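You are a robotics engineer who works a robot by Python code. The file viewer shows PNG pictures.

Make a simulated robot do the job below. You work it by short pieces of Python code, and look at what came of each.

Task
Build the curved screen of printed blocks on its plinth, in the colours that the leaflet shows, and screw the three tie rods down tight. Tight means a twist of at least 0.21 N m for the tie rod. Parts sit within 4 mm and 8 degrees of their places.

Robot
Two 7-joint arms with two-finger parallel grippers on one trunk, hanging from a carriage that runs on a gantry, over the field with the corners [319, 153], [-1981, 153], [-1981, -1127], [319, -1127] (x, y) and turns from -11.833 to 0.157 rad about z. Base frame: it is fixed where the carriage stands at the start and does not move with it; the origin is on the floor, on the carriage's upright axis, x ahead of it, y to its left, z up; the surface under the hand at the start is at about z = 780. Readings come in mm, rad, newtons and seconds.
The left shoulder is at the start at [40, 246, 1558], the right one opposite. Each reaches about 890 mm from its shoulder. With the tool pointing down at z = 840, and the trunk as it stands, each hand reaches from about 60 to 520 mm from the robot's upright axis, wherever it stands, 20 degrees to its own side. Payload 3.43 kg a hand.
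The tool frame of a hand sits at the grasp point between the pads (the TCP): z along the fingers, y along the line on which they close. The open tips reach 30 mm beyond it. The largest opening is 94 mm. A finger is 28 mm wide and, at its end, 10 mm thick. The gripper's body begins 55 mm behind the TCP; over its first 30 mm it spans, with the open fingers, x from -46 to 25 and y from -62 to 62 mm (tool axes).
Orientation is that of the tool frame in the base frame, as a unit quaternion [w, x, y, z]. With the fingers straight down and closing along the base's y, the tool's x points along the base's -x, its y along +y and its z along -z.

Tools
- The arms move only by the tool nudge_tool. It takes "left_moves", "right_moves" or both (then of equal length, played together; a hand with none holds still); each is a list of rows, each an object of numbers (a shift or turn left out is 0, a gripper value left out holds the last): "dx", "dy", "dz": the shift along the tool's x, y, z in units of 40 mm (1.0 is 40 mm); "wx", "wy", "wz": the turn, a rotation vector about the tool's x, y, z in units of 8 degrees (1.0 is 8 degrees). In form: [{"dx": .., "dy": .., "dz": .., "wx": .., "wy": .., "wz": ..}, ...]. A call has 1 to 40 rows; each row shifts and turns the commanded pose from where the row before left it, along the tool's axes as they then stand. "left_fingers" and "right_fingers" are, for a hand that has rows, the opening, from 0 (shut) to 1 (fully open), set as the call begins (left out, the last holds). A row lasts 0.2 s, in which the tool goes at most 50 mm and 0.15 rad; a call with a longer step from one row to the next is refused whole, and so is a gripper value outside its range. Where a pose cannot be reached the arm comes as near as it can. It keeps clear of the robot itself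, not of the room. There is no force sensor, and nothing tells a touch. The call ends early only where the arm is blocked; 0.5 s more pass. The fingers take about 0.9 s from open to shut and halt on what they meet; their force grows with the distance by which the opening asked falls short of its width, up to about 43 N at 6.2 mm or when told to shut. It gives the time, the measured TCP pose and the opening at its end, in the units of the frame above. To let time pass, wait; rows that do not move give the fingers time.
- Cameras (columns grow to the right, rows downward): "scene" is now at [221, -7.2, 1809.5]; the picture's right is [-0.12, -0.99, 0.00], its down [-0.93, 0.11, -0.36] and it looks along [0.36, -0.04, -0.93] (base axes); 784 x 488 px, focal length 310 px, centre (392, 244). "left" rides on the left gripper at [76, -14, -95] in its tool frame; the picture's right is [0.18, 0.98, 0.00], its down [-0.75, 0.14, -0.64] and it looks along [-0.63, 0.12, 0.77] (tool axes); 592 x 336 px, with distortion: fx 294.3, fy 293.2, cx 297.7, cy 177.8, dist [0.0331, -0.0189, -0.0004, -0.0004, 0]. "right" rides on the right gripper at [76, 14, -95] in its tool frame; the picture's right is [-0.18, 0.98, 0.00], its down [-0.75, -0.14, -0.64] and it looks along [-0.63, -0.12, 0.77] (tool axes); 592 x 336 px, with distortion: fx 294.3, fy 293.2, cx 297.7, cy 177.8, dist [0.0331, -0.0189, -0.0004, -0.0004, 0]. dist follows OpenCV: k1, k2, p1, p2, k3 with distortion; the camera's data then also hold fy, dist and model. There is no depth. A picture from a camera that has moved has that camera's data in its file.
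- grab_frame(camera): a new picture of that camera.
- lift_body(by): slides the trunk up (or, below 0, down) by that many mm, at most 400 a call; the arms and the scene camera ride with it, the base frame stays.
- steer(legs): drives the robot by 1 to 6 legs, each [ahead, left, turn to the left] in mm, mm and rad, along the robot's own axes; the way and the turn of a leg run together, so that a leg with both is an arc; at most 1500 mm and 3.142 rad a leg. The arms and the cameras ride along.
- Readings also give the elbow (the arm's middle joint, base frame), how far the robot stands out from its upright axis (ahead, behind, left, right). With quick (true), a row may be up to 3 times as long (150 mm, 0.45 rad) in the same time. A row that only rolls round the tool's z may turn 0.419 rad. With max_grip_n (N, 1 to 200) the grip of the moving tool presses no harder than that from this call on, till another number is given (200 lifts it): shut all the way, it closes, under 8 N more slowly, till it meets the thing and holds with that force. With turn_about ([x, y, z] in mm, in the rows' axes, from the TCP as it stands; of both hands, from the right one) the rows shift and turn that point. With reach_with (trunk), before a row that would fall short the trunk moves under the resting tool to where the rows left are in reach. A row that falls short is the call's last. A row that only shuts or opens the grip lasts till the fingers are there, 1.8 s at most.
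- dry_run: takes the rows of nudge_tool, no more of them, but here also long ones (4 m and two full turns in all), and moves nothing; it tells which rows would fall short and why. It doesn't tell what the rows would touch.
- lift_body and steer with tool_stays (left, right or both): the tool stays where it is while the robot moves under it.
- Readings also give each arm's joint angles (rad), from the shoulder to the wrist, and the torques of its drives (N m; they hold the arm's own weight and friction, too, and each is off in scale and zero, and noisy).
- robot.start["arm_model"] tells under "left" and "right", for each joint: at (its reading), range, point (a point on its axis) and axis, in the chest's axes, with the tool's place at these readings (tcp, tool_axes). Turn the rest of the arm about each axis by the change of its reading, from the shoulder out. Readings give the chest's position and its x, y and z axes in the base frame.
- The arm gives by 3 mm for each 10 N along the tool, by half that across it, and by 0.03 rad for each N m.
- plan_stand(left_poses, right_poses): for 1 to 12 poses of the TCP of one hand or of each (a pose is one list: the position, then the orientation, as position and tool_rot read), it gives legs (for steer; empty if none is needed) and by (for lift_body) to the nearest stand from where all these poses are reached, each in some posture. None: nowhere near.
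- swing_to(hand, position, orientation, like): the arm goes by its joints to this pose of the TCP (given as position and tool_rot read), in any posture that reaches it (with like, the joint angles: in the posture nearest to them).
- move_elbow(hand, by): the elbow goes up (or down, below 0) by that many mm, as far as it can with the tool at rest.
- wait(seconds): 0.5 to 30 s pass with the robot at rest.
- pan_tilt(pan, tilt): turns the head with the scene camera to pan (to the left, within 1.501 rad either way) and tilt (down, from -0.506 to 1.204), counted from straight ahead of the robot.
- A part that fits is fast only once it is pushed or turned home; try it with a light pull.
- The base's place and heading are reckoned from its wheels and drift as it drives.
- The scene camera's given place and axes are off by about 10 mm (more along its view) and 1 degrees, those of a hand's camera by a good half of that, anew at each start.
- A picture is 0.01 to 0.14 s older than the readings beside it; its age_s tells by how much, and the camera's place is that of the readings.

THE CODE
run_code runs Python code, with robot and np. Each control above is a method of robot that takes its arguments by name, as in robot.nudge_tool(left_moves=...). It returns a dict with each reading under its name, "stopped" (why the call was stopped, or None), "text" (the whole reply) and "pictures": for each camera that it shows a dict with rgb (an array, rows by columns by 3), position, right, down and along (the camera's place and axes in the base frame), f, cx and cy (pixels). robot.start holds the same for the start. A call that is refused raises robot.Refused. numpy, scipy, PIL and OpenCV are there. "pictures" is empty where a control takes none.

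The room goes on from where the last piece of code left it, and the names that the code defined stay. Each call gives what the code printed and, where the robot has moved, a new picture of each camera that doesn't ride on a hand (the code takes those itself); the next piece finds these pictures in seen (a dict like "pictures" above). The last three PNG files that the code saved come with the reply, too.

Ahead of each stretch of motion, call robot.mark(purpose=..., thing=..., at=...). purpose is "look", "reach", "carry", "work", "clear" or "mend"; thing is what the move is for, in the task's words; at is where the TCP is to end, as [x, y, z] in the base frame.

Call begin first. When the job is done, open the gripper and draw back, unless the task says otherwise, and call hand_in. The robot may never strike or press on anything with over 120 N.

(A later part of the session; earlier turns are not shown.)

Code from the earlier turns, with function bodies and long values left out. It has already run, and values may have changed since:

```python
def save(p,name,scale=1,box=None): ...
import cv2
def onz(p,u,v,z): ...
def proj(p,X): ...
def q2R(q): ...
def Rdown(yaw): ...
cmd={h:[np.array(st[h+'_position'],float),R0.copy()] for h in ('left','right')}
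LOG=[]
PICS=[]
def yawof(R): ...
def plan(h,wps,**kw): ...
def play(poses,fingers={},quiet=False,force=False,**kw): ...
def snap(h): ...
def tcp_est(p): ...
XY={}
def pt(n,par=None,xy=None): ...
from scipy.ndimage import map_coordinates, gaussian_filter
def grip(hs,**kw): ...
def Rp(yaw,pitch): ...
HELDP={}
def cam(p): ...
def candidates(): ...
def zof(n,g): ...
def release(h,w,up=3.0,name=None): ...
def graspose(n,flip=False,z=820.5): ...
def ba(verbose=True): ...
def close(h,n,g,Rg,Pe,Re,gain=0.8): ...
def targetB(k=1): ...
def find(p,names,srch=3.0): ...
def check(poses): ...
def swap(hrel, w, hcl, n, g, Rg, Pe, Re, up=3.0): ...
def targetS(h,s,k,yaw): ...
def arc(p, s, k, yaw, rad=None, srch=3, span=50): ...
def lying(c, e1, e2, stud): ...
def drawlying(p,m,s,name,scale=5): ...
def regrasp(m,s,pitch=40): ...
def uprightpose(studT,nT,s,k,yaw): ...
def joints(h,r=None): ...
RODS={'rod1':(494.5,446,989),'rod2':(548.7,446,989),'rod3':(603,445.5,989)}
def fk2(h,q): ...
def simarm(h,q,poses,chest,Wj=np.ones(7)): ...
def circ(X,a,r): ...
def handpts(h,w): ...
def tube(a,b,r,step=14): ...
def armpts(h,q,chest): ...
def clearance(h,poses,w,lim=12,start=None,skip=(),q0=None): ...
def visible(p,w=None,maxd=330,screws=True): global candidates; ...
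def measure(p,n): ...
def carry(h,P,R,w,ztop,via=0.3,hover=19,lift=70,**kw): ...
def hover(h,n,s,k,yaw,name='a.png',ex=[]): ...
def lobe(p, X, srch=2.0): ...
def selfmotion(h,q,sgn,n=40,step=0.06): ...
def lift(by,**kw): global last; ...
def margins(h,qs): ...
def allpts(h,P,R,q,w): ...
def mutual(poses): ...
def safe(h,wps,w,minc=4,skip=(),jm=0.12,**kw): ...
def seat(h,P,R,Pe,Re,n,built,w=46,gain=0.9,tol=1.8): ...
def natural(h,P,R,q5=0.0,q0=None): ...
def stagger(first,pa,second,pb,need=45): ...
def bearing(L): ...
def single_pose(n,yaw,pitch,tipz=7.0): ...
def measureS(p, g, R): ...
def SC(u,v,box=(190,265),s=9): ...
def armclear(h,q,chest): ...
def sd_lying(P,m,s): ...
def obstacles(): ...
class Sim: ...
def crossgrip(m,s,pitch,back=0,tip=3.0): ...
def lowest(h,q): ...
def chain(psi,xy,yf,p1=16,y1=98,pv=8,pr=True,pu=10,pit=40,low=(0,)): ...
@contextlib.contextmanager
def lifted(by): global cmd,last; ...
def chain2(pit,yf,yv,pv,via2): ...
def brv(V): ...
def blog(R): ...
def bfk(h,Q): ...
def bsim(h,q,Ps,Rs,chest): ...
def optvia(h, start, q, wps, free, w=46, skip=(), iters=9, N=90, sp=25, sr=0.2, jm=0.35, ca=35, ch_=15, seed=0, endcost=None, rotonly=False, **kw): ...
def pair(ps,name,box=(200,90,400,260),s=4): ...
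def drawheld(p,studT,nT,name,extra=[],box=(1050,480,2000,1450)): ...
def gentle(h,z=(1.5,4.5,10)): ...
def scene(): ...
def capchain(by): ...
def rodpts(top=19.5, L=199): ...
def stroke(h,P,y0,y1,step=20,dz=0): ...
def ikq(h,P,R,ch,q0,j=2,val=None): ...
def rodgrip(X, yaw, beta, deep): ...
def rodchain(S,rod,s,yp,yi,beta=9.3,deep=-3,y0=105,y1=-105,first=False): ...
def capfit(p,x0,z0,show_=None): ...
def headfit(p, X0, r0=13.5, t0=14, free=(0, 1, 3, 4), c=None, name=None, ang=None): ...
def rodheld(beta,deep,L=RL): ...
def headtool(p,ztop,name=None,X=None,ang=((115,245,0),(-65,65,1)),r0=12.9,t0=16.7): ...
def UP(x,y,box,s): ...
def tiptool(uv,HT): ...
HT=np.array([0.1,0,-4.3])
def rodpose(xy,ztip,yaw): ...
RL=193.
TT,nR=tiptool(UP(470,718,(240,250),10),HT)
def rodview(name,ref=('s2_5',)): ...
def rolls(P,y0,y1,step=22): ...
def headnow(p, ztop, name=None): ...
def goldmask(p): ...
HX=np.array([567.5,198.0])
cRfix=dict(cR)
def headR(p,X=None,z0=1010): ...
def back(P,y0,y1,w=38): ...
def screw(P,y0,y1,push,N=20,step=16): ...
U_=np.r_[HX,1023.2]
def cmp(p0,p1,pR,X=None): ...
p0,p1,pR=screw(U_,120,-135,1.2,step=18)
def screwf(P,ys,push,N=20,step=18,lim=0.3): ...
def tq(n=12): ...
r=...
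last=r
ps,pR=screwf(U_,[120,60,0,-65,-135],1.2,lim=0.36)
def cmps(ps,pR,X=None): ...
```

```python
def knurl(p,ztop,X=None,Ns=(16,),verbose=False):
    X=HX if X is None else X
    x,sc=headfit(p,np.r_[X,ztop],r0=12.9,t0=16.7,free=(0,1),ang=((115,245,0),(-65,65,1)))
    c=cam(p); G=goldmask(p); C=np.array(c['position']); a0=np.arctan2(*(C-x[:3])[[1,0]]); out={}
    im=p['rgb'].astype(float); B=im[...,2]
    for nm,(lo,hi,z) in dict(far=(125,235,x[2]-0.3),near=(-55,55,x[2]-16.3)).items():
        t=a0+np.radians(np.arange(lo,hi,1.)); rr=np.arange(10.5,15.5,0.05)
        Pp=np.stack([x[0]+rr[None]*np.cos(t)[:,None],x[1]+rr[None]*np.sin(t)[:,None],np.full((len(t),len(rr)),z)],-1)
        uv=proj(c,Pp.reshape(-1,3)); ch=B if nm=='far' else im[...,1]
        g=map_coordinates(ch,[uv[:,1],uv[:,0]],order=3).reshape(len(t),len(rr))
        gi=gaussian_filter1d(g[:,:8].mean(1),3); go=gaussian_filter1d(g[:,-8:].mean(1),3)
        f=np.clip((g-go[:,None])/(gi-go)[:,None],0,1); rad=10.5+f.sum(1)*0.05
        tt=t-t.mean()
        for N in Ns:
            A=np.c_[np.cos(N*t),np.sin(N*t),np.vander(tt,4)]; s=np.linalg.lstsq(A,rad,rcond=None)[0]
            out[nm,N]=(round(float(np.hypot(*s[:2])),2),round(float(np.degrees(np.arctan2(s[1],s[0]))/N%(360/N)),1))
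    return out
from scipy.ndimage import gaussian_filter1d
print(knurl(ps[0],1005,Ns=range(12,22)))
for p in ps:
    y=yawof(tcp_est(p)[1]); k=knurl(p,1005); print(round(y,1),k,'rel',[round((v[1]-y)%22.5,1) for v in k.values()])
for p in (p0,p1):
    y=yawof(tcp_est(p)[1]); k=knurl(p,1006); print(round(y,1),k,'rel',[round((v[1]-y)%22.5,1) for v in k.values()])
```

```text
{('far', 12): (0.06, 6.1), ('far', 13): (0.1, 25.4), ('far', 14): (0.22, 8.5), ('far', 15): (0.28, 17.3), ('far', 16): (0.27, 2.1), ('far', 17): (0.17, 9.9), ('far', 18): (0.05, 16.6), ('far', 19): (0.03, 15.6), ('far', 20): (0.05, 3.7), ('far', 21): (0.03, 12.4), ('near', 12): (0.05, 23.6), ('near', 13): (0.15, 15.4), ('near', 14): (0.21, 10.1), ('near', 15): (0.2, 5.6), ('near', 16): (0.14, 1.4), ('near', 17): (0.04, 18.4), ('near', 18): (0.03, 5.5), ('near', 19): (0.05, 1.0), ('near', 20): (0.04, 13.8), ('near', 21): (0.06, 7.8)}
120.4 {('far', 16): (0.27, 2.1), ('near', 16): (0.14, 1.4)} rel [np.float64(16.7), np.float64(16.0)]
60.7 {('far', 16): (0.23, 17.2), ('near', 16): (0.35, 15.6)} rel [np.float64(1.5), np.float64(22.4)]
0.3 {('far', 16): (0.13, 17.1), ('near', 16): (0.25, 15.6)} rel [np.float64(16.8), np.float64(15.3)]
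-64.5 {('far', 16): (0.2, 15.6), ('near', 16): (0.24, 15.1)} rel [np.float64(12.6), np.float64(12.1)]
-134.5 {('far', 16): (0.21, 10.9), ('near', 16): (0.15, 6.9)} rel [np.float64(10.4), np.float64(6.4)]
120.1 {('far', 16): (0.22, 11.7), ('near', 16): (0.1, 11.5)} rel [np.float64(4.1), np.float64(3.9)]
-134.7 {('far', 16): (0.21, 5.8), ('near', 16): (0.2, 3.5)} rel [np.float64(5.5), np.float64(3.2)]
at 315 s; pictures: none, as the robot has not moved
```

```python
for N in (14,15,16):
    print(N)
    for p in ps:
        y=yawof(tcp_est(p)[1]); k=knurl(p,1005,Ns=(N,)); print('  ',round(y,1),list(k.values()),'rel',[round(float((v[1]-y)%(360/N)),1) for v in k.values()])
print(robot.start['text'][:1500])
```

```text
14
   120.4 [(0.22, 8.5), (0.21, 10.1)] rel [16.7, 18.3]
   60.7 [(0.13, 10.4), (0.5, 6.7)] rel [1.1, 23.1]
   0.3 [(0.08, 18.0), (0.27, 16.7)] rel [17.7, 16.4]
   -64.5 [(0.34, 22.2), (0.28, 24.8)] rel [9.5, 12.1]
   -134.5 [(0.08, 4.7), (0.25, 0.7)] rel [10.6, 6.6]
15
   120.4 [(0.28, 17.3), (0.2, 5.6)] rel [16.9, 5.2]
   60.7 [(0.2, 13.6), (0.5, 23.4)] rel [0.9, 10.7]
   0.3 [(0.13, 17.8), (0.29, 4.2)] rel [17.5, 3.9]
   -64.5 [(0.3, 18.1), (0.31, 7.5)] rel [10.6, 24.0]
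   -134.5 [(0.17, 19.9), (0.23, 4.2)] rel [10.4, 18.7]
16
   120.4 [(0.27, 2.1), (0.14, 1.4)] rel [16.7, 16.0]
   60.7 [(0.23, 17.2), (0.35, 15.6)] rel [1.5, 22.4]
   0.3 [(0.13, 17.1), (0.25, 15.6)] rel [16.8, 15.3]
   -64.5 [(0.2, 15.6), (0.24, 15.1)] rel [12.6, 12.1]
   -134.5 [(0.21, 10.9), (0.15, 6.9)] rel [10.4, 6.4]
clock: 0.0
left_position: [201.2, 491.9, 1069.2]
left_tool_rot: [0.001, 0.0, 1.0, 0.0]
left_width: 93.9
left_joint angles: [-0.288, -0.103, 0.723, 2.023, 0.599, -1.775, -1.311]
left_joint torques: [1.47, 5.05, 0.9, 8.01, -0.04, -0.03, -0.09]
left_elbow: [-32.7, 236.3, 1227.5]
right_position: [540.8, -125.5, 1062.8]
right_tool_rot: [0.0, -0.001, 1.0, 0.0]
right_width: 93.9
right_joint angles: [0.367, -0.087, -0.215, 1.272, -0.033, -1.649, 0.265]
right_joint torques: [16.61, -3.76, 1.36, 9.14, 0.08, -0.06, 0.1]
right_elbow: [191.3, -207.6, 1254.8]
trunk travel left (down, up): [-711.0, 70.0]
robot x, y, heading: [-2.6, 2.5, -0.002]
stands out: [589.0, 108.0, 554.0, 308.0]
chest position: [0.4, 0.3, 1557.5]
chest axes: [[1.0, 0.0, 0.0], [0.0, 1.0, 0.0], [0.0, 0.0, 1.0]]
head pan, tilt: [-0.117, 1.201]
at 315 s; pictures: none, as the robot has not moved
```

```python
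prev=None
for r,c in LOG[-45:]:
    q=r['left_joint angles'][6]; print(r['clock'],'dq7 %.2f'%(q-prev if prev is not None else 0),'w',r['left_width'],'j7',r['left_joint torques'][6],'yaw %.1f cmd %.1f'%(yawof(q2R(r['left_tool_rot'])),yawof(c['left'][1]))); prev=q
a=np.array([[r['left_joint angles'][6],r['left_joint torques'][6],r['left_width'],q2R(r['left_tool_rot'])[2,2]] for r,c in LOG]); d=np.diff(a[:,0]); t=a[1:,1]; ok=a[1:,3]<-0.99
for nm,m in (('pos',d>0.3),('neg',d<-0.3),('none',abs(d)<0.02)): m=m&ok&(a[1:,2]>30); print(nm,m.sum(),t[m].mean().round(3),t[m].std().round(3))
```

```text
222.9 dq7 0.00 w 25.4 j7 -0.03 yaw 137.9 cmd 138.0
225.1 dq7 -0.27 w 25.0 j7 -0.07 yaw 114.3 cmd 114.3
226.1 dq7 -0.00 w 24.7 j7 -0.09 yaw 114.3 cmd 114.6
227.3 dq7 -0.00 w 45.8 j7 -0.04 yaw 114.3 cmd 114.6
228.4 dq7 0.10 w 45.8 j7 -0.11 yaw 114.3 cmd 114.6
231.5 dq7 -1.53 w 45.8 j7 0.0 yaw 25.1 cmd 25.0
232.7 dq7 0.00 w 45.8 j7 -0.1 yaw 25.0 cmd 25.0
233.4 dq7 0.00 w 45.8 j7 -0.06 yaw 25.0 cmd 25.0
237.2 dq7 -0.08 w 45.8 j7 -0.04 yaw 25.0 cmd 25.0
238.3 dq7 -0.40 w 45.8 j7 -0.01 yaw 25.0 cmd 25.0
240.1 dq7 0.00 w 26.7 j7 -0.06 yaw 25.0 cmd 25.0
241.4 dq7 0.00 w 26.9 j7 -0.02 yaw 25.0 cmd 25.0
243.3 dq7 -0.06 w 26.9 j7 -0.11 yaw 25.0 cmd 25.0
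245.8 dq7 0.16 w 26.9 j7 -0.11 yaw 4.9 cmd 5.0
247.4 dq7 -0.01 w 26.9 j7 -0.06 yaw 5.1 cmd 5.0
248.9 dq7 0.04 w 26.9 j7 -0.05 yaw 5.1 cmd 5.0
250.4 dq7 0.02 w 26.9 j7 -0.09 yaw 4.9 cmd 5.0
251.1 dq7 -0.00 w 41.8 j7 -0.01 yaw 4.9 cmd 5.0
253.1 dq7 0.98 w 41.8 j7 -0.01 yaw 110.1 cmd 110.0
253.9 dq7 0.00 w 29.8 j7 -0.09 yaw 110.1 cmd 110.0
254.4 dq7 0.00 w 26.9 j7 -0.04 yaw 110.1 cmd 110.0
258.0 dq7 -2.00 w 26.9 j7 -0.11 yaw -110.0 cmd -110.0
261.5 dq7 1.99 w 38.1 j7 -0.1 yaw 110.4 cmd 110.0
263.0 dq7 -0.01 w 27.1 j7 -0.07 yaw 110.1 cmd 110.0
266.6 dq7 -1.96 w 27.2 j7 -0.12 yaw -109.7 cmd -110.0
270.1 dq7 2.07 w 38.2 j7 -0.1 yaw 120.3 cmd 120.0
271.3 dq7 0.00 w 27.2 j7 -0.08 yaw 120.3 cmd 120.0
275.1 dq7 -2.34 w 27.1 j7 -0.08 yaw -134.6 cmd -135.0
278.8 dq7 2.35 w 38.1 j7 -0.07 yaw 120.7 cmd 120.0
280.1 dq7 -0.01 w 27.2 j7 0.03 yaw 120.0 cmd 120.0
284.0 dq7 -2.33 w 27.1 j7 -0.06 yaw -134.7 cmd -135.0
287.7 dq7 2.35 w 37.9 j7 -0.09 yaw 120.5 cmd 120.0
289.0 dq7 -0.01 w 27.2 j7 -0.04 yaw 120.2 cmd 120.0
292.8 dq7 -2.33 w 26.8 j7 -0.11 yaw -134.6 cmd -135.0
296.6 dq7 2.34 w 37.7 j7 0.0 yaw 120.4 cmd 120.0
297.7 dq7 0.00 w 27.3 j7 -0.01 yaw 120.3 cmd 120.0
299.5 dq7 -0.82 w 26.6 j7 -0.15 yaw 35.5 cmd 35.0
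301.3 dq7 -0.73 w 26.6 j7 -0.07 yaw -49.5 cmd -50.0
302.9 dq7 -0.79 w 26.6 j7 -0.23 yaw -134.5 cmd -135.0
307.7 dq7 2.35 w 37.6 j7 -0.13 yaw 120.4 cmd 120.0
308.9 dq7 0.00 w 26.9 j7 -0.11 yaw 120.5 cmd 120.0
310.9 dq7 -0.57 w 27.2 j7 -0.18 yaw 60.8 cmd 60.0
312.3 dq7 -0.52 w 27.3 j7 -0.2 yaw 0.3 cmd -0.0
313.8 dq7 -0.58 w 26.9 j7 -0.23 yaw -64.4 cmd -65.0
315.2 dq7 -0.67 w 27.3 j7 -0.26 yaw -134.5 cmd -135.0
pos 11 -0.064 0.044
neg 4 -0.052 0.022
none 21 -0.037 0.03
at 315 s; pictures: none, as the robot has not moved
```

```python
U1=U_-[0,0,1.2]
robot.mark(purpose='work',thing='tie rod 1: tighten',at=U1.tolist())
back(U1,-135,75)
ps,pR=screwf(U1,[75,35,-5,-45],0,N=200,step=12,lim=0.37)
print(headR(pR)); cmps(ps,pR)
for p in ps:
    y=yawof(tcp_est(p)[1]); k=knurl(p,1005); print(round(y,1),list(k.values()),'rel',[round(float((v[1]-y)%22.5),1) for v in k.values()])
```

```text
closed 26.9 j7 -0.08
 to 35 t 321.2 w 26.5 torques [10.36, -0.55, -1.47, 8.75, -0.46, -0.32, -0.4] yaw 36.1 z 1020.8 None
[(980.0, 1004.4), (984.4, 1004.8), (983.7, 1005.1)]
75.1 [(0.23, 10.4), (0.2, 9.5)] rel [2.8, 1.9]
36.2 [(0.21, 14.1), (0.49, 12.2)] rel [0.4, 21.0]
at 321 s; pictures: scene, a.png
```

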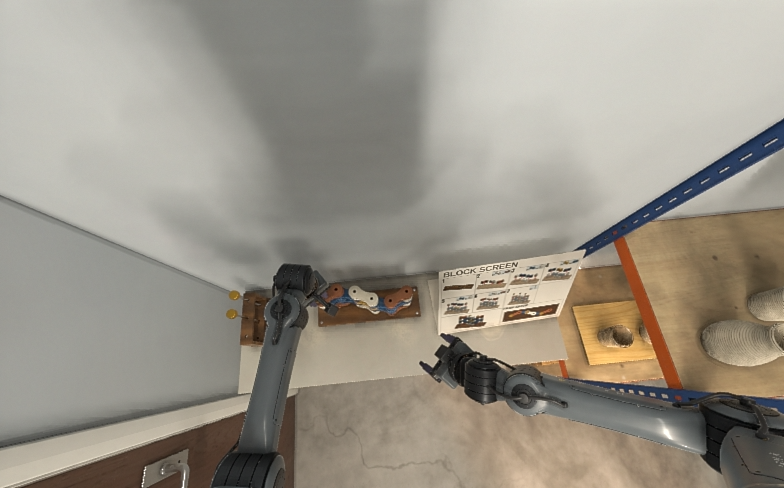

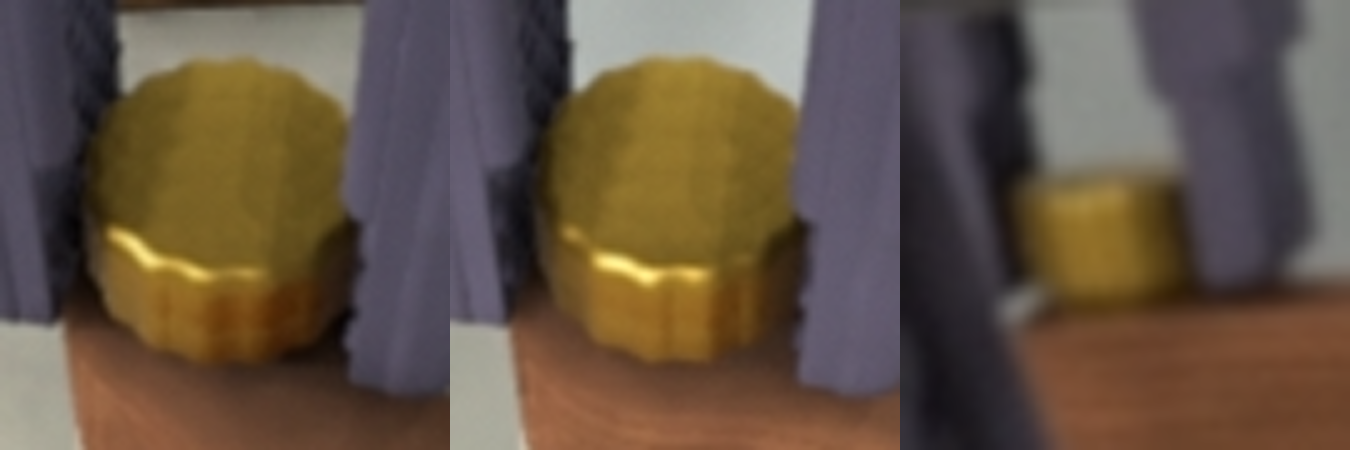

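```python
for r,c in LOG:
    if 228<r['clock']<253.5: print(r['clock'],c['left'][0].round(1),'yaw %.0f'%yawof(c['left'][1]),r['left_joint angles'],r['chest position'])
print(last['left_joint angles'],last['chest position'])
print([ (k,type(v)) for k,v in Sim.__dict__.items() if k[0]!='_'])
print(list(obstacles().keys()))
```

```text
228.4 [ 578.6  173.3 1031.7] yaw 115 [0.016, 0.012, -0.173, 1.464, -0.154, -1.475, 2.32] [153.5, 1.0, 1625.0]
231.5 [ 485.5  441.8 1042.7] yaw 25 [-0.23, 0.148, 0.524, 1.639, -0.834, -1.232, 0.789] [153.5, 1.0, 1624.6]
232.7 [ 485.5  441.8 1042.7] yaw 25 [-0.23, 0.147, 0.524, 1.639, -0.833, -1.232, 0.789] [153.6, 0.8, 1624.8]
233.4 [ 485.5  441.8 1042.7] yaw 25 [-0.23, 0.147, 0.525, 1.641, -0.834, -1.234, 0.789] [153.5, 1.0, 1624.6]
237.2 [494.8 446.  979. ] yaw 25 [-0.216, 0.262, 0.326, 1.414, -0.572, -1.04, 0.714] [153.5, 1.0, 1624.6]
238.3 [494.8 446.  979. ] yaw 25 [-0.173, 0.079, 0.489, 1.433, -0.358, -1.122, 0.311] [153.5, 1.0, 1624.7]
240.1 [494.8 446.  979. ] yaw 25 [-0.173, 0.08, 0.487, 1.433, -0.36, -1.122, 0.314] [153.5, 1.0, 1624.8]
241.4 [494.8 446.  988. ] yaw 25 [-0.178, 0.068, 0.503, 1.471, -0.377, -1.152, 0.318] [153.5, 0.9, 1624.8]
243.3 [ 494.8  446.  1105. ] yaw 25 [-0.106, -0.12, 0.74, 1.84, -0.574, -1.511, 0.26] [153.5, 0.9, 1624.8]
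245.8 [ 568.2  198.  1178.3] yaw 5 [-0.112, 0.014, -0.101, 1.993, -0.237, -1.723, 0.417] [153.4, 0.9, 1624.8]
247.4 [ 568.4  198.2 1146.8] yaw 5 [-0.103, 0.012, -0.093, 1.904, -0.23, -1.655, 0.405] [153.5, 1.0, 1624.8]
248.9 [ 568.4  198.2 1071.8] yaw 5 [-0.106, 0.075, -0.148, 1.705, -0.201, -1.44, 0.443] [153.5, 0.9, 1624.8]
250.4 [ 568.4  198.2 1023.3] yaw 5 [-0.079, 0.106, -0.201, 1.552, -0.166, -1.306, 0.463] [153.5, 0.8, 1624.8]
251.1 [ 568.4  198.2 1024.3] yaw 5 [-0.08, 0.105, -0.199, 1.555, -0.168, -1.307, 0.461] [153.5, 1.0, 1624.8]
253.1 [ 567.7  198.1 1023. ] yaw 110 [0.007, -0.089, -0.155, 1.435, 0.637, -1.424, 1.443] [153.5, 0.9, 1625.0]
[-0.028, 0.01, -0.126, 1.482, -0.047, -1.449, 0.801] [154.4, 0.6, 1623.5]
[('go', <class 'function'>)]
['wall', 'wallL', 'table', 'leaflet', 'plinth', 'rack', 'shelf', 's1', 's2', 's3', 's4', 's5', 's6', 'rod2', 'rod3', 'tR', 'wL', 'tM', 'bB', 'wS3', 'bM', 'wS4', 'y', 'bLM', 'bR', 'bRR', 'wS2', 'wS1', 'bLF', 'cW', 'cL', 'cM', 'frame', 'handle']
at 321 s; pictures: none, as the robot has not moved
```

```python
HEADS={'head1':np.array([567.5,198.0])}
if '_obst3' not in globals(): _obst3=obstacles
def sd_cyl(P,xy,r,z0,z1):
    a=np.linalg.norm(P[:,:2]-xy,axis=1)-r; b=np.maximum(z0-P[:,2],P[:,2]-z1)
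    return np.minimum(np.maximum(a,b),0)+np.hypot(np.maximum(a,0),np.maximum(b,0))
def obstacles():
    ob=_obst3()
    for n,xy in HEADS.items(): ob[n]=(lambda P,xy=xy:sd_cyl(P,xy,13.5,988,1006))
    return ob
BETA=9.5; DEEP=2
def simpick(xy,yaw,seed=0,q5=(-0.3,0.0),fromhead='head1',rod='rod2',vias=None):
    Pg,Rg=rodgrip([xy[0],xy[1],981],yaw,BETA,DEEP); Ph=Pg-62*Rg[:,2]
    S=Sim('left'); P0,Ra=S.P.copy(),S.R.copy()
    wps=[(P0+[0,0,32],Ra)]+(vias or [((P0+Ph)/2+[0,0,25],Rp((yawof(Ra)+yaw)/2,5))])+[(Ph,Rg)]
    ec=lambda Q: 25*(np.maximum(q5[0]-0.25-Q[:,4],0)+np.maximum(Q[:,4]-q5[1],0))
    W=optvia('left',(P0,Ra),S.q,wps,list(range(1,len(wps)-1)),46,skip=(fromhead,),endcost=ec,seed=seed,blend=[12]+[60]*(len(wps)-2))
    A=S.go('hover',W,46,blend=[12]+[60]*(len(wps)-2)); S.go('down',[(Pg,Rg)],46,skip=(rod,))
    return S,A,W,(Pg,Rg,Ph)
for yaw in (15,25):
    S,A,W,G=simpick((548.7,446),yaw)
    S.go('lift',[(G[0]+[0,0,126],G[1])],27,skip=('rod2',))
```

```text
opt cost 6.0 margin 0.41 arm 48 handviol 0.0 len 6.0 [([560.0, 270.0, 1041.0], 31, [-0.06, -0.06])]
hover      8 [-0.08  0.06  0.56  1.54 -0.54 -1.31  0.25] m 0.41 j2 [(9.4, 'fingers', 'head1', 'row 0'), (11.2, 'fingers', 'cL', 'row 0')]
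down       2 [-0.04  0.15  0.43  1.29 -0.42 -1.12  0.24] m 0.51 j2 []
lift       4 [ 0.01 -0.04  0.69  1.7  -0.66 -1.52  0.23] m 0.36 j2 []
opt cost 6.0 margin 0.41 arm 52 handviol 0.0 len 6.0 [([558.0, 281.0, 1041.0], 37, [-0.16, -0.12])]
hover      8 [-0.09  0.08  0.51  1.55 -0.48 -1.31  0.42] m 0.41 j2 [(9.4, 'fingers', 'head1', 'row 0'), (11.1, 'fingers', 'cL', 'row 0')]
down       2 [-0.05  0.16  0.39  1.3  -0.37 -1.12  0.42] m 0.53 j2 []
lift       4 [-0.02 -0.01  0.63  1.71 -0.59 -1.51  0.4 ] m 0.39 j2 []
at 321 s; pictures: none, as the robot has not moved
```

```python
print(HT,TT,nR,XY['s3'],XY['s5'])
def simcarry(S,xy,yaw,seed=0,vias=None,skip=('rack',)):
    Pe,Re=rodpose(np.array(xy),997,yaw); P0,Ra=S.P.copy(),S.R.copy()
    vs=vias or [(np.array([P0[0]-8,330,1175.]),Rp(15,BETA)),(np.array([528,190,1186.]),Rp(0,BETA))]
    wps=vs+[(Pe,Re)]
    W=optvia('left',(P0,Ra),S.q,wps,list(range(len(vs))),27,seed=seed,jm=0.27,sp=12,sr=0.06,ch_=14,blend=70)
    return S.go('carry',W,27,blend=70),W
import copy
S0,A,W,G=simpick((548.7,446),25)
S0.go('lift',[(G[0]+[0,0,126],G[1])],27,skip=('rod2',))
HELDP['left']=rodheld(BETA,4.3,RL); r2=RODS.pop('rod2')
for yaw in (-18,-5):
    S=copy.deepcopy(S0); ps_,W_=simcarry(S,XY['s3'],yaw)
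    hp=HELDP.pop('left')
    S.go('feed',[rodpose(np.array(XY['s3']),834.5,yaw)],27)
    U3=np.r_[XY['s3'],1023.2]
    S.go('unlean',[(U3,Rdown(yaw))],42)
    for y0,y1 in ((yaw,108),(108,-100),(-100,108),(108,-120)):
        ps=rolls(U3,y0,y1); cl=clearance('left',ps,38,start=(S.P,S.R),q0=S.q); S.q=clearance.q[-1]; S.P,S.R=ps[-1]; print(y0,y1,S.q.round(2),margins('left',clearance.q).min().round(2),cl[:4])
    HELDP['left']=hp
HELDP.pop('left'); RODS['rod2']=r2
```

```text
[ 0.1  0.  -4.3] [ 28.45  -0.11 183.57] [ 0.15 -0.    0.99] [578.31  96.04] [540.92  -4.22]
opt cost 6.0 margin 0.41 arm 52 handviol 0.0 len 6.0 [([558.0, 281.0, 1041.0], 37, [-0.16, -0.12])]
hover      8 [-0.09  0.08  0.51  1.55 -0.48 -1.31  0.42] m 0.41 j2 [(9.4, 'fingers', 'head1', 'row 0'), (11.1, 'fingers', 'cL', 'row 0')]
down       2 [-0.05  0.16  0.39  1.3  -0.37 -1.12  0.42] m 0.53 j2 []
lift       4 [-0.02 -0.01  0.63  1.71 -0.59 -1.51  0.4 ] m 0.39 j2 []
opt cost 10.2 margin 0.24 arm 50 handviol 0.0 len 8.6 [([538.0, 325.0, 1110.0], 16, [-0.35, -0.22]), ([520.0, 187.0, 1189.0], 1, [-0.22, -0.12])]
carry      11 [-0.01 -0.08 -0.25  1.89 -0.38 -1.76  0.3 ] m 0.24 j6 [(7.1, 'held', 'cL', 'row 7'), (7.4, 'held', 'head1', 'row 7'), (8.6, 'held', 'cW', 'row 10')]
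feed       6 [ 0.05  0.09 -0.43  1.45 -0.3  -1.29  0.41] m 0.30 j6 [(3.1, 'fingers', 'cW', 'row 5')]
unlean     2 [ 0.1   0.01 -0.36  1.35 -0.35 -1.44  0.38] m 0.41 j2 [(3.8, 'fingers', 'cW', 'row 0'), (6.5, 'fingers', 'cL', 'row 0')]
-18 108 [ 0.09 -0.16 -0.37  1.3   0.72 -1.4   1.56] 0.24 [(4.8, 'fingers', 'cW', 'row 0'), (6.3, 'fingers', 'cL', 'row 1')]
108 -100 [ 0.26  0.12 -0.47  1.24 -0.99 -1.31 -0.34] 0.27 [(4.8, 'fingers', 'cW', 'row 0'), (6.3, 'fingers', 'cL', 'row 4')]
-100 108 [ 0.09 -0.16 -0.37  1.3   0.72 -1.4   1.56] 0.24 [(4.8, 'fingers', 'cW', 'row 0'), (6.3, 'fingers', 'cL', 'row 3')]
108 -120 [ 0.33  0.16 -0.56  1.21 -1.09 -1.23 -0.53] 0.27 [(4.8, 'fingers', 'cW', 'row 0'), (6.3, 'fingers', 'cL', 'row 4')]
opt cost 10.2 margin 0.24 arm 50 handviol 0.0 len 8.4 [([537.0, 332.0, 1131.0], 23, [-0.4, -0.21]), ([526.0, 168.0, 1189.0], 10, [-0.21, -0.08])]
carry      10 [ 0.01 -0.03 -0.32  1.89 -0.3  -1.77  0.52] m 0.24 j6 [(1.7, 'held', 'cL', 'row 6'), (4.2, 'held', 'head1', 'row 6'), (8.6, 'held', 'cW', 'row 9')]
feed       6 [ 0.06  0.1  -0.48  1.45 -0.23 -1.3   0.62] m 0.29 j6 [(3.1, 'fingers', 'cW', 'row 5')]
unlean     2 [ 0.1   0.01 -0.36  1.36 -0.31 -1.44  0.57] m 0.41 j2 [(3.8, 'fingers', 'cW', 'row 0'), (6.9, 'fingers', 'cL', 'row 1')]
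-5 108 [ 0.08 -0.14 -0.38  1.31  0.65 -1.41  1.63] 0.26 [(4.8, 'fingers', 'cW', 'row 0'), (6.3, 'fingers', 'cL', 'row 1')]
108 -100 [ 0.29  0.13 -0.5   1.22 -1.03 -1.28 -0.27] 0.28 [(4.8, 'fingers', 'cW', 'row 0'), (6.3, 'fingers', 'cL', 'row 4')]
-100 108 [ 0.08 -0.14 -0.38  1.31  0.65 -1.41  1.63] 0.26 [(4.8, 'fingers', 'cW', 'row 0'), (6.3, 'fingers', 'cL', 'row 3')]
108 -120 [ 0.35  0.17 -0.61  1.2  -1.12 -1.2  -0.46] 0.28 [(4.8, 'fingers', 'cW', 'row 0'), (6.3, 'fingers', 'cL', 'row 4')]
at 321 s; pictures: none, as the robot has not moved
```

```python
Pg,Rg,Ph=G
robot.mark(purpose='reach',thing='tie rod 2',at=Pg.round(1).tolist())
r=play({'left':[tuple(cmd['left'])]+A},{'left':46})
p=snap('left'); save(np.ascontiguousarray(p['rgb'][::-1,::-1]),'a.png',2); print(XY.keys())
```

```text
left pos [ 539.3  442.9 1040.3] d [-0.42  1.09  0.12] drot(deg) [0.33 0.05 0.31] yaw 25.3 w 45.6 elb [187.5, 292.6, 1287.6] q [-0.096, 0.094, 0.487, 1.541, -0.497, -1.299, 0.463]
 t 324.5 chest [153.0, -0.5, 1624.1] stopped None
dict_keys(['wS2', 'wS3', 'wS1', 'wLf', 'wLn', 'bLFa', 'bLFb', 'bLMf', 'bLMn', 'cLf', 'cLn', 'tMf', 'tMn', 's4', 's5', 'kBL', 'kFL', 'kR', 'bBb', 'wS4', 's1', 's2', 's3', 'bBa', 's6', 'kBR', 'cMf', 'bMf', 'yf', 'tRf', 'cWf', 'bRf', 'bRn', 'bRRa', 'bRRb', 'bMn', 'tRn', 'cWn', 'yn', 'cMn', 'kFR'])
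at 325 s; pictures: scene, a.png
```

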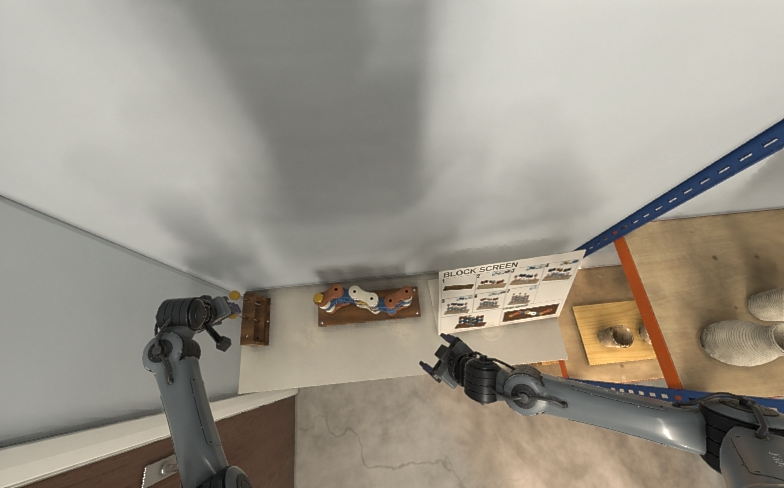

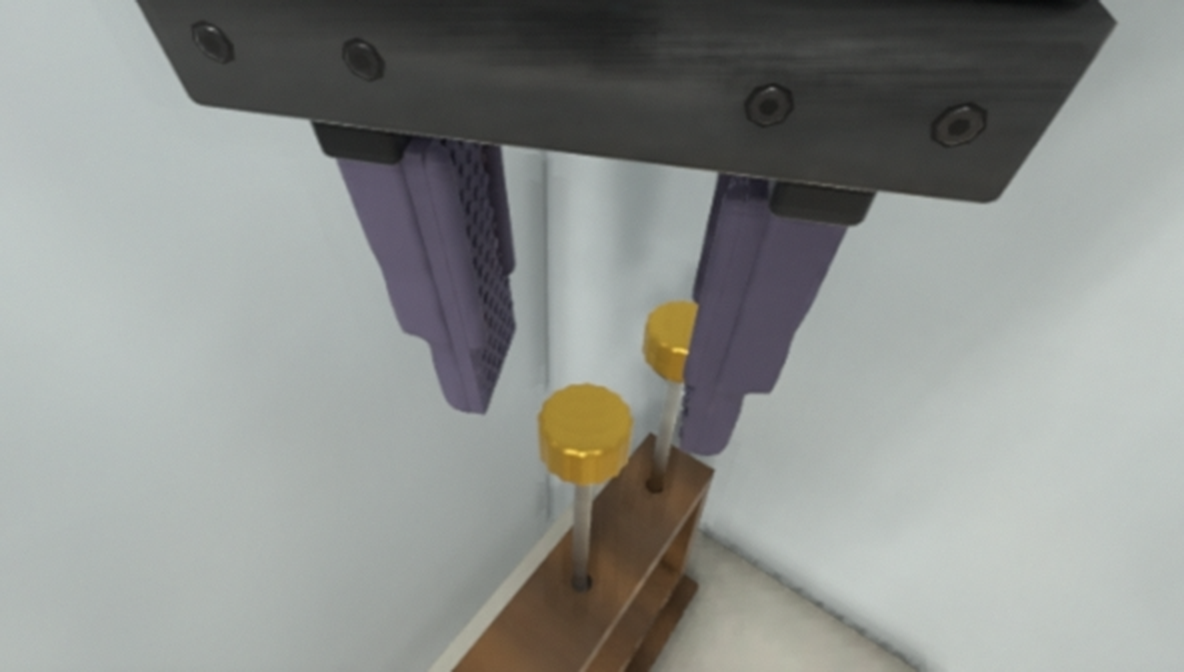

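```python
print(pt('kR'),proj(cam(p),pt('kR')))
x,ht,sc=headtool(p,990.6,name='a.png',X=np.array([548.7,446]))
print(x,ht,sc,'tcp',tcp_est(p)[0])
x2,sc2=headfit(p,np.r_[548.7,446,990.6],r0=12.9,t0=16.7,free=(0,1,2),ang=((115,245,0),(-65,65,1))); print(x2,sc2)
# rod 1 for comparison
for q_ in PICS:
    if q_['hand']=='left' and 231<q_['r']['clock']<241: 
        print(q_['id'],q_['r']['clock'],tcp_est(q_)[0].round(1),q_.get('ref',[None])[0],headtool(q_,990.6,X=np.array([494.5,446]))[:2])
pR=snap('right'); print(headR(pR)); cmps([],pR)
```

```text
[549.8  422.94 789.48] [[282.69 -19.03]]
[549.16 449.68 990.6   12.9   16.7 ] [-2.86  1.9  59.09] 0.65 tcp [ 538.66  442.3  1040.08]
[550.81 450.93 987.94  12.9   16.7 ] 0.68
Traceback (most recent call last):
  File "code217", line 7, in <module>
    if q_['hand']=='left' and 231<q_['r']['clock']<241:
                                  ~~~~~~~^^^^^^^^^
KeyError: 'clock'
at 325 s; pictures: a.png
```

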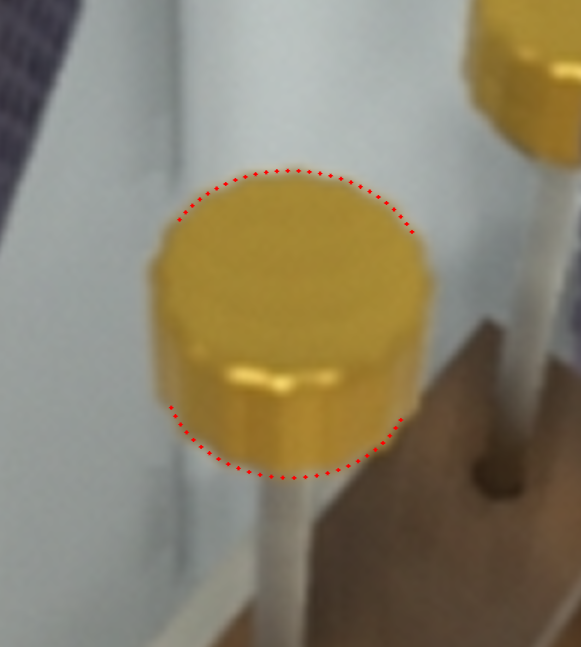

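```python
for q_ in PICS:
    if q_['hand']=='left' and 231<q_['r'].get('clock',0)<241: 
        print(q_['id'],q_['r']['clock'],tcp_est(q_)[0].round(1),q_.get('ref',[None])[0],q_['cmd'][0].round(1),headtool(q_,990.6,X=np.array([494.5,446]))[:2])
pR=snap('right'); print(headR(pR)); cmps([],pR)
```

```text
145 231.5 [ 486.   444.2 1042.6] [ 485.17  442.22 1042.43] [ 485.5  441.8 1042.7] (array([493.69, 444.83, 990.6 ,  12.9 ,  16.7 ]), array([ 1.2 , -1.09, 60.76]))
147 237.2 [494.3 447.  978.6] None [494.8 446.  979. ] (array([494.24, 446.05, 990.6 ,  12.9 ,  16.7 ]), array([-0.16, -0.76, -3.76]))
149 238.3 [494.1 447.3 978.2] None [494.8 446.  979. ] (array([493.53, 446.68, 990.6 ,  12.9 ,  16.7 ]), array([ 0.13, -0.31, -4.15]))
150 240.1 [494.3 446.9 978.2] None [494.8 446.  979. ] (array([493.17, 446.9 , 990.6 ,  12.9 ,  16.7 ]), array([ 0.37,  0.47, -4.22]))
[(985.6, 1004.4), (984.6, 1005.1), (984.4, 1005.1)]
at 325 s; pictures: a.png
```

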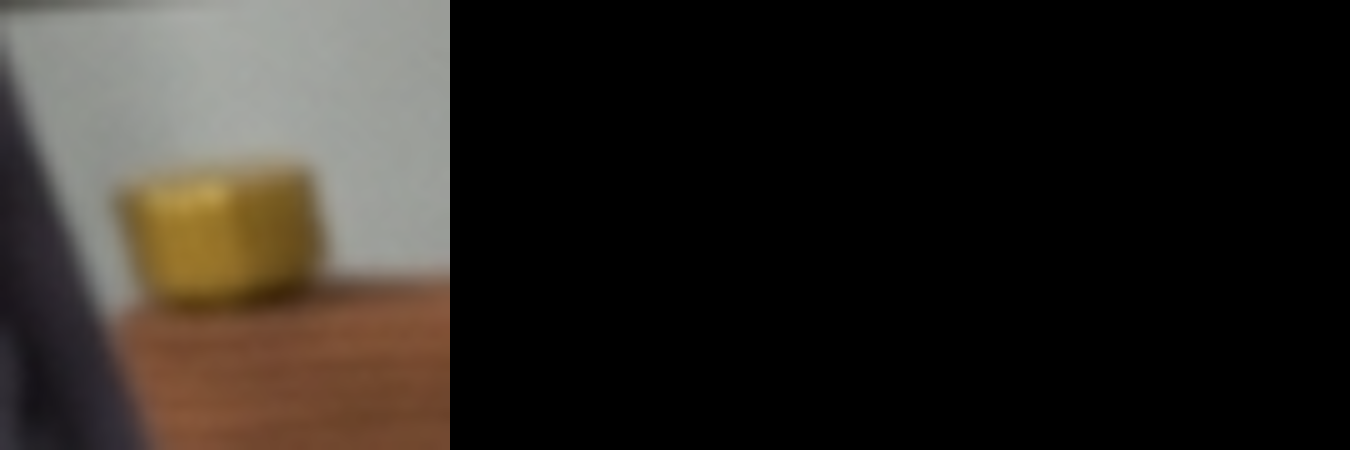

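```python
c=cam(p)
print('hole2',onz(c,*UP(582,582,(0,0),2),892),'hole3',onz(c,*UP(655,485,(0,0),2),892))
x3,s3_=headfit(p,np.r_[603,447,990.6],r0=12.9,t0=16.7,free=(0,1),ang=((170,260,0),(-80,10,1)),name='b.png'); print(x3,s3_)
save(np.ascontiguousarray(p['rgb'][::-1,::-1]),'a.png',7,(250,140,380,320))
```

```text
hole2 [548.62 447.01 892.  ] hole3 [603.26 446.94 892.  ]
[602.58 446.14 990.6   12.9   16.7 ] 0.62
at 325 s; pictures: b.png, a.png
```

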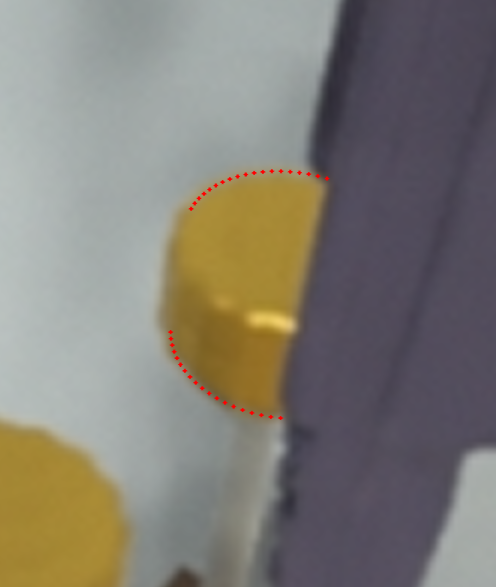

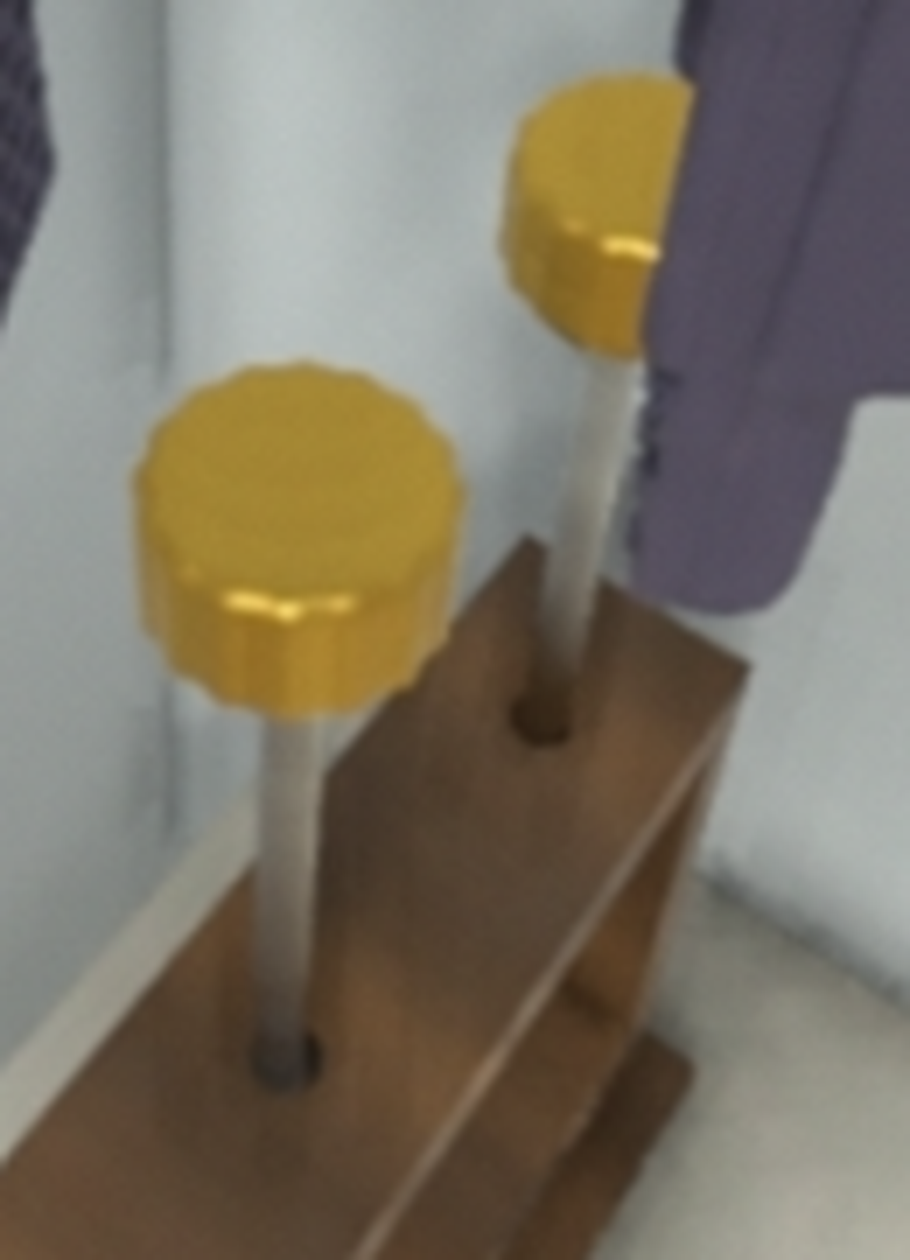

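```python
Pg,Rg=rodgrip([550.5,447.6,981],25,BETA,DEEP)
robot.mark(purpose='reach',thing='tie rod 2',at=Pg.round(1).tolist())
ps=plan('left',[(Pg-30*Rg[:,2],Rg),(Pg,Rg)],vmax=25); print(clearance('left',ps,46,skip=('rod2',)))
r=play({'left':ps})
p=snap('left'); print(headtool(p,990.6,name='a.png',X=np.array([549.2,449.7])),tcp_est(p)[0])
```

```text
[(11.3, 'fingers', 'rod3', 'row 3')]
left pos [550.2 449.4 979. ] d [-0.6   1.66 -0.03] drot(deg) [0.33 0.05 0.31] yaw 25.3 w 45.6 elb [207.6, 318.1, 1294.0] q [-0.044, 0.182, 0.372, 1.279, -0.38, -1.107, 0.442]
 t 325.7 chest [153.0, -0.5, 1624.1] stopped None
(array([549.81, 449.94, 990.6 ,  12.9 ,  16.7 ]), array([-1.05,  0.13, -3.53]), np.float64(0.75)) [549.45 449.65 978.64]
at 326 s; pictures: scene, a.png
```

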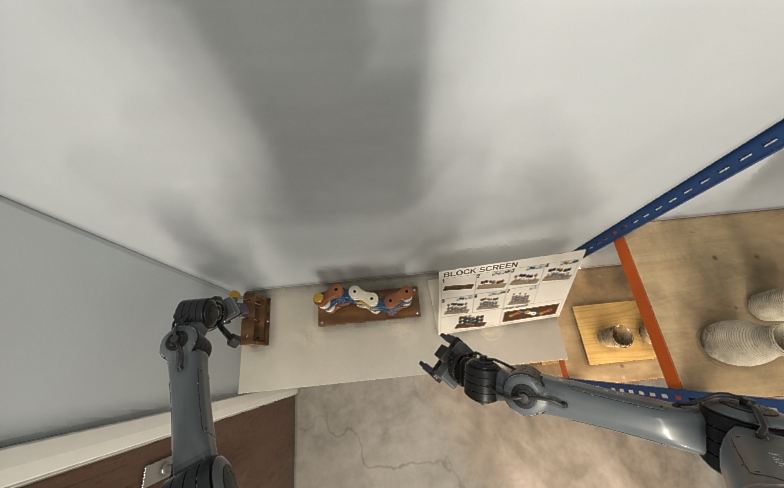

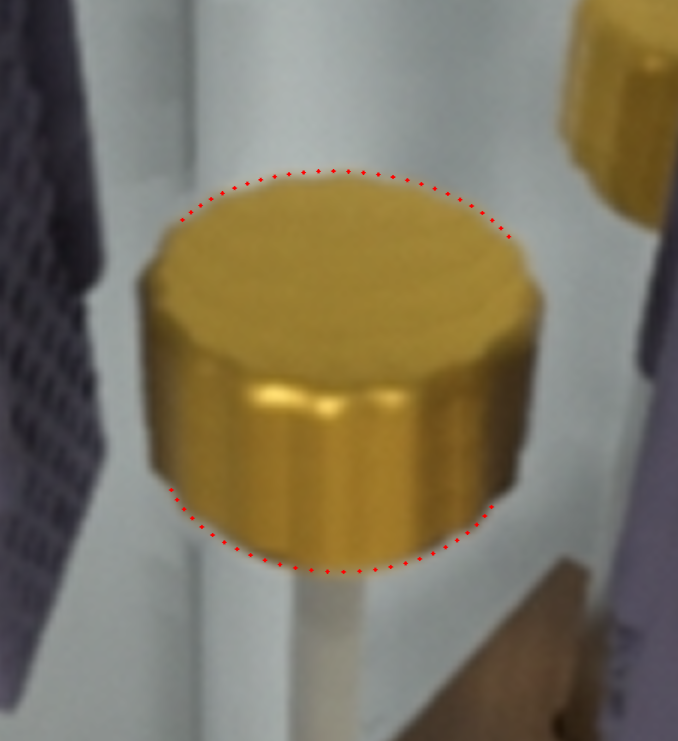

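```python
r=grip(['left'],quiet=True,max_grip_n=20); print(r['left_width'])
if r['left_width']>28.5: r=grip(['left'],quiet=True); print(r['left_width'])
robot.mark(purpose='carry',thing='tie rod 2',at=[578.3,96.0,1023.0])
P,R=cmd['left']; sh=np.array([0.2,-1.3,0])
r=play({'left':[(P+sh*k+[0,0,a],R) for k,a in ((0.5,1.5),(1,4.5),(1,9))]},force=True)
p=snap('left'); print(headtool(p,990.6+9,X=np.array([549.8,448.7])),tcp_est(p)[0]); save(np.ascontiguousarray(p['rgb'][::-1,::-1]),'a.png',4,(180,60,420,336))
```

```text
27.0
left pos [549.3 448.1 988. ] d [-1.7   1.66 -0.03] drot(deg) [ 0.24 -0.09  0.3 ] yaw 25.3 w 27.0 elb [203.1, 314.4, 1292.2] q [-0.052, 0.171, 0.386, 1.321, -0.396, -1.136, 0.447]
 t 328.6 chest [153.0, -0.6, 1624.1] stopped None
(array([549.9 , 448.63, 999.6 ,  12.9 ,  16.7 ]), array([-1.44,  0.44, -2.74]), np.float64(0.78)) [549.22 447.83 988.36]
at 329 s; pictures: scene, a.png
```

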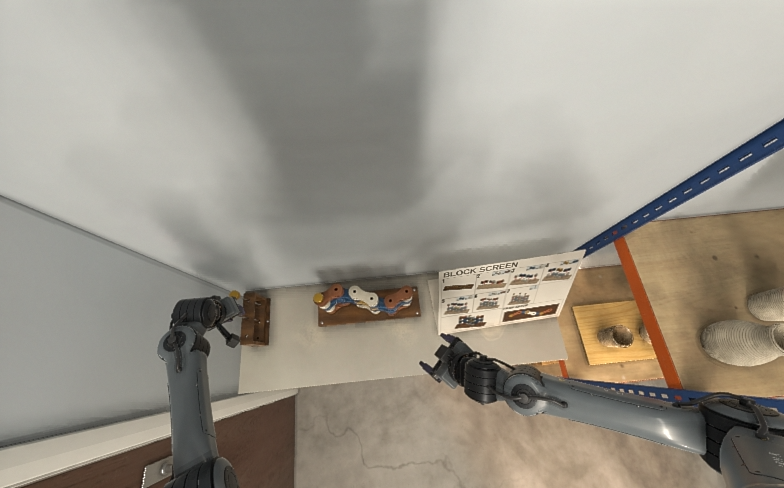

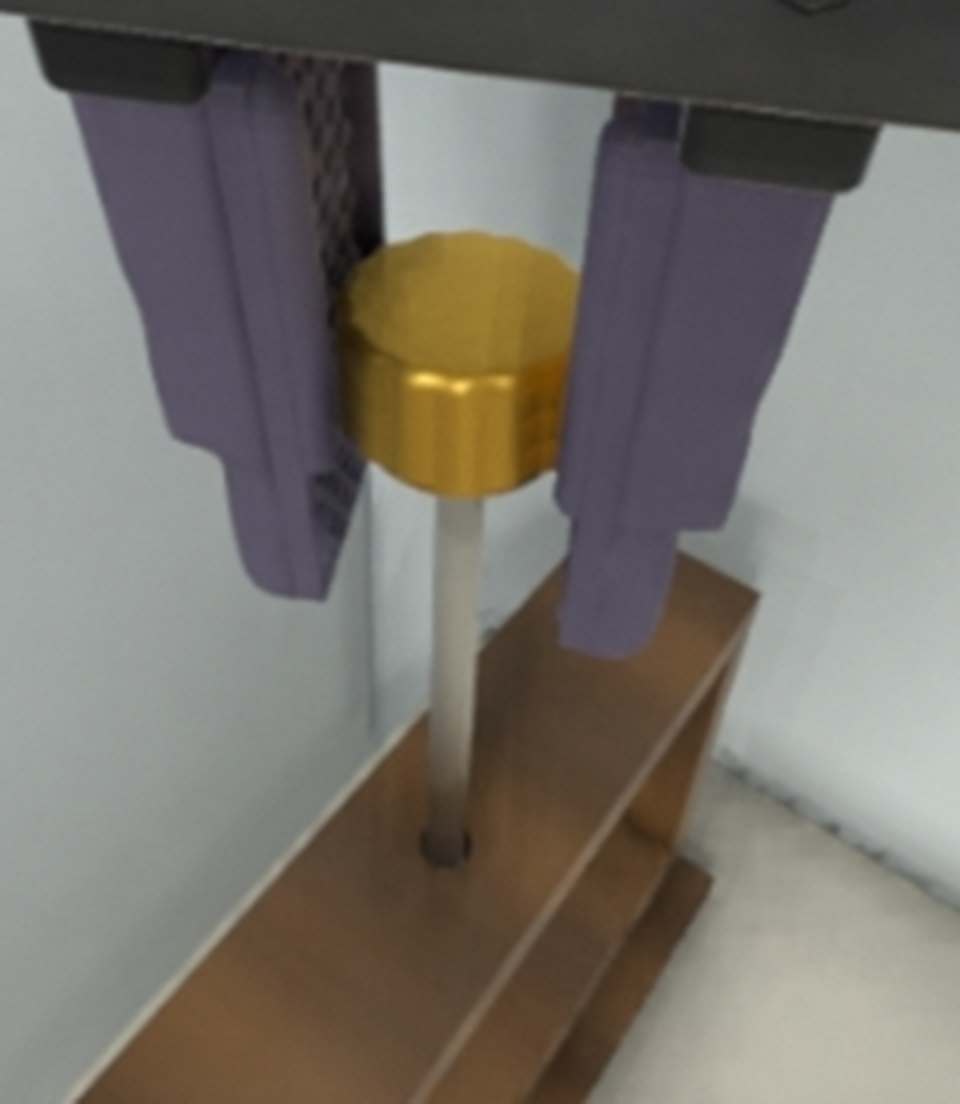

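```python
P,R=cmd['left']
ps=plan('left',[(np.r_[P[:2],1105.],R)],vmax=25)
r=play({'left':ps})
RODS.pop('rod2')
p=snap('left'); print(headtool(p,990.6+126,X=np.array([549.8,448.7])),tcp_est(p)[0]); save(np.ascontiguousarray(p['rgb'][::-1,::-1]),'a.png',4,(180,60,420,336))
save(np.ascontiguousarray(p['rgb'][::-1,::-1]),'b.png',16,(262,296,312,336))
```

```text
left pos [ 549.9  448.9 1104.8] d [-1.1   2.46 -0.2 ] drot(deg) [0.33 0.05 0.31] yaw 25.3 w 27.0 elb [212.9, 263.5, 1285.6] q [-0.017, 0.002, 0.621, 1.695, -0.592, -1.503, 0.414]
 t 330.3 chest [152.9, -0.6, 1624.0] stopped None
(array([ 550.06,  448.65, 1116.6 ,   12.9 ,   16.7 ]), array([-1.27,  0.45, -2.98]), np.float64(0.75)) [ 549.57  447.93 1105.15]
at 330 s; pictures: scene, a.png, b.png
```

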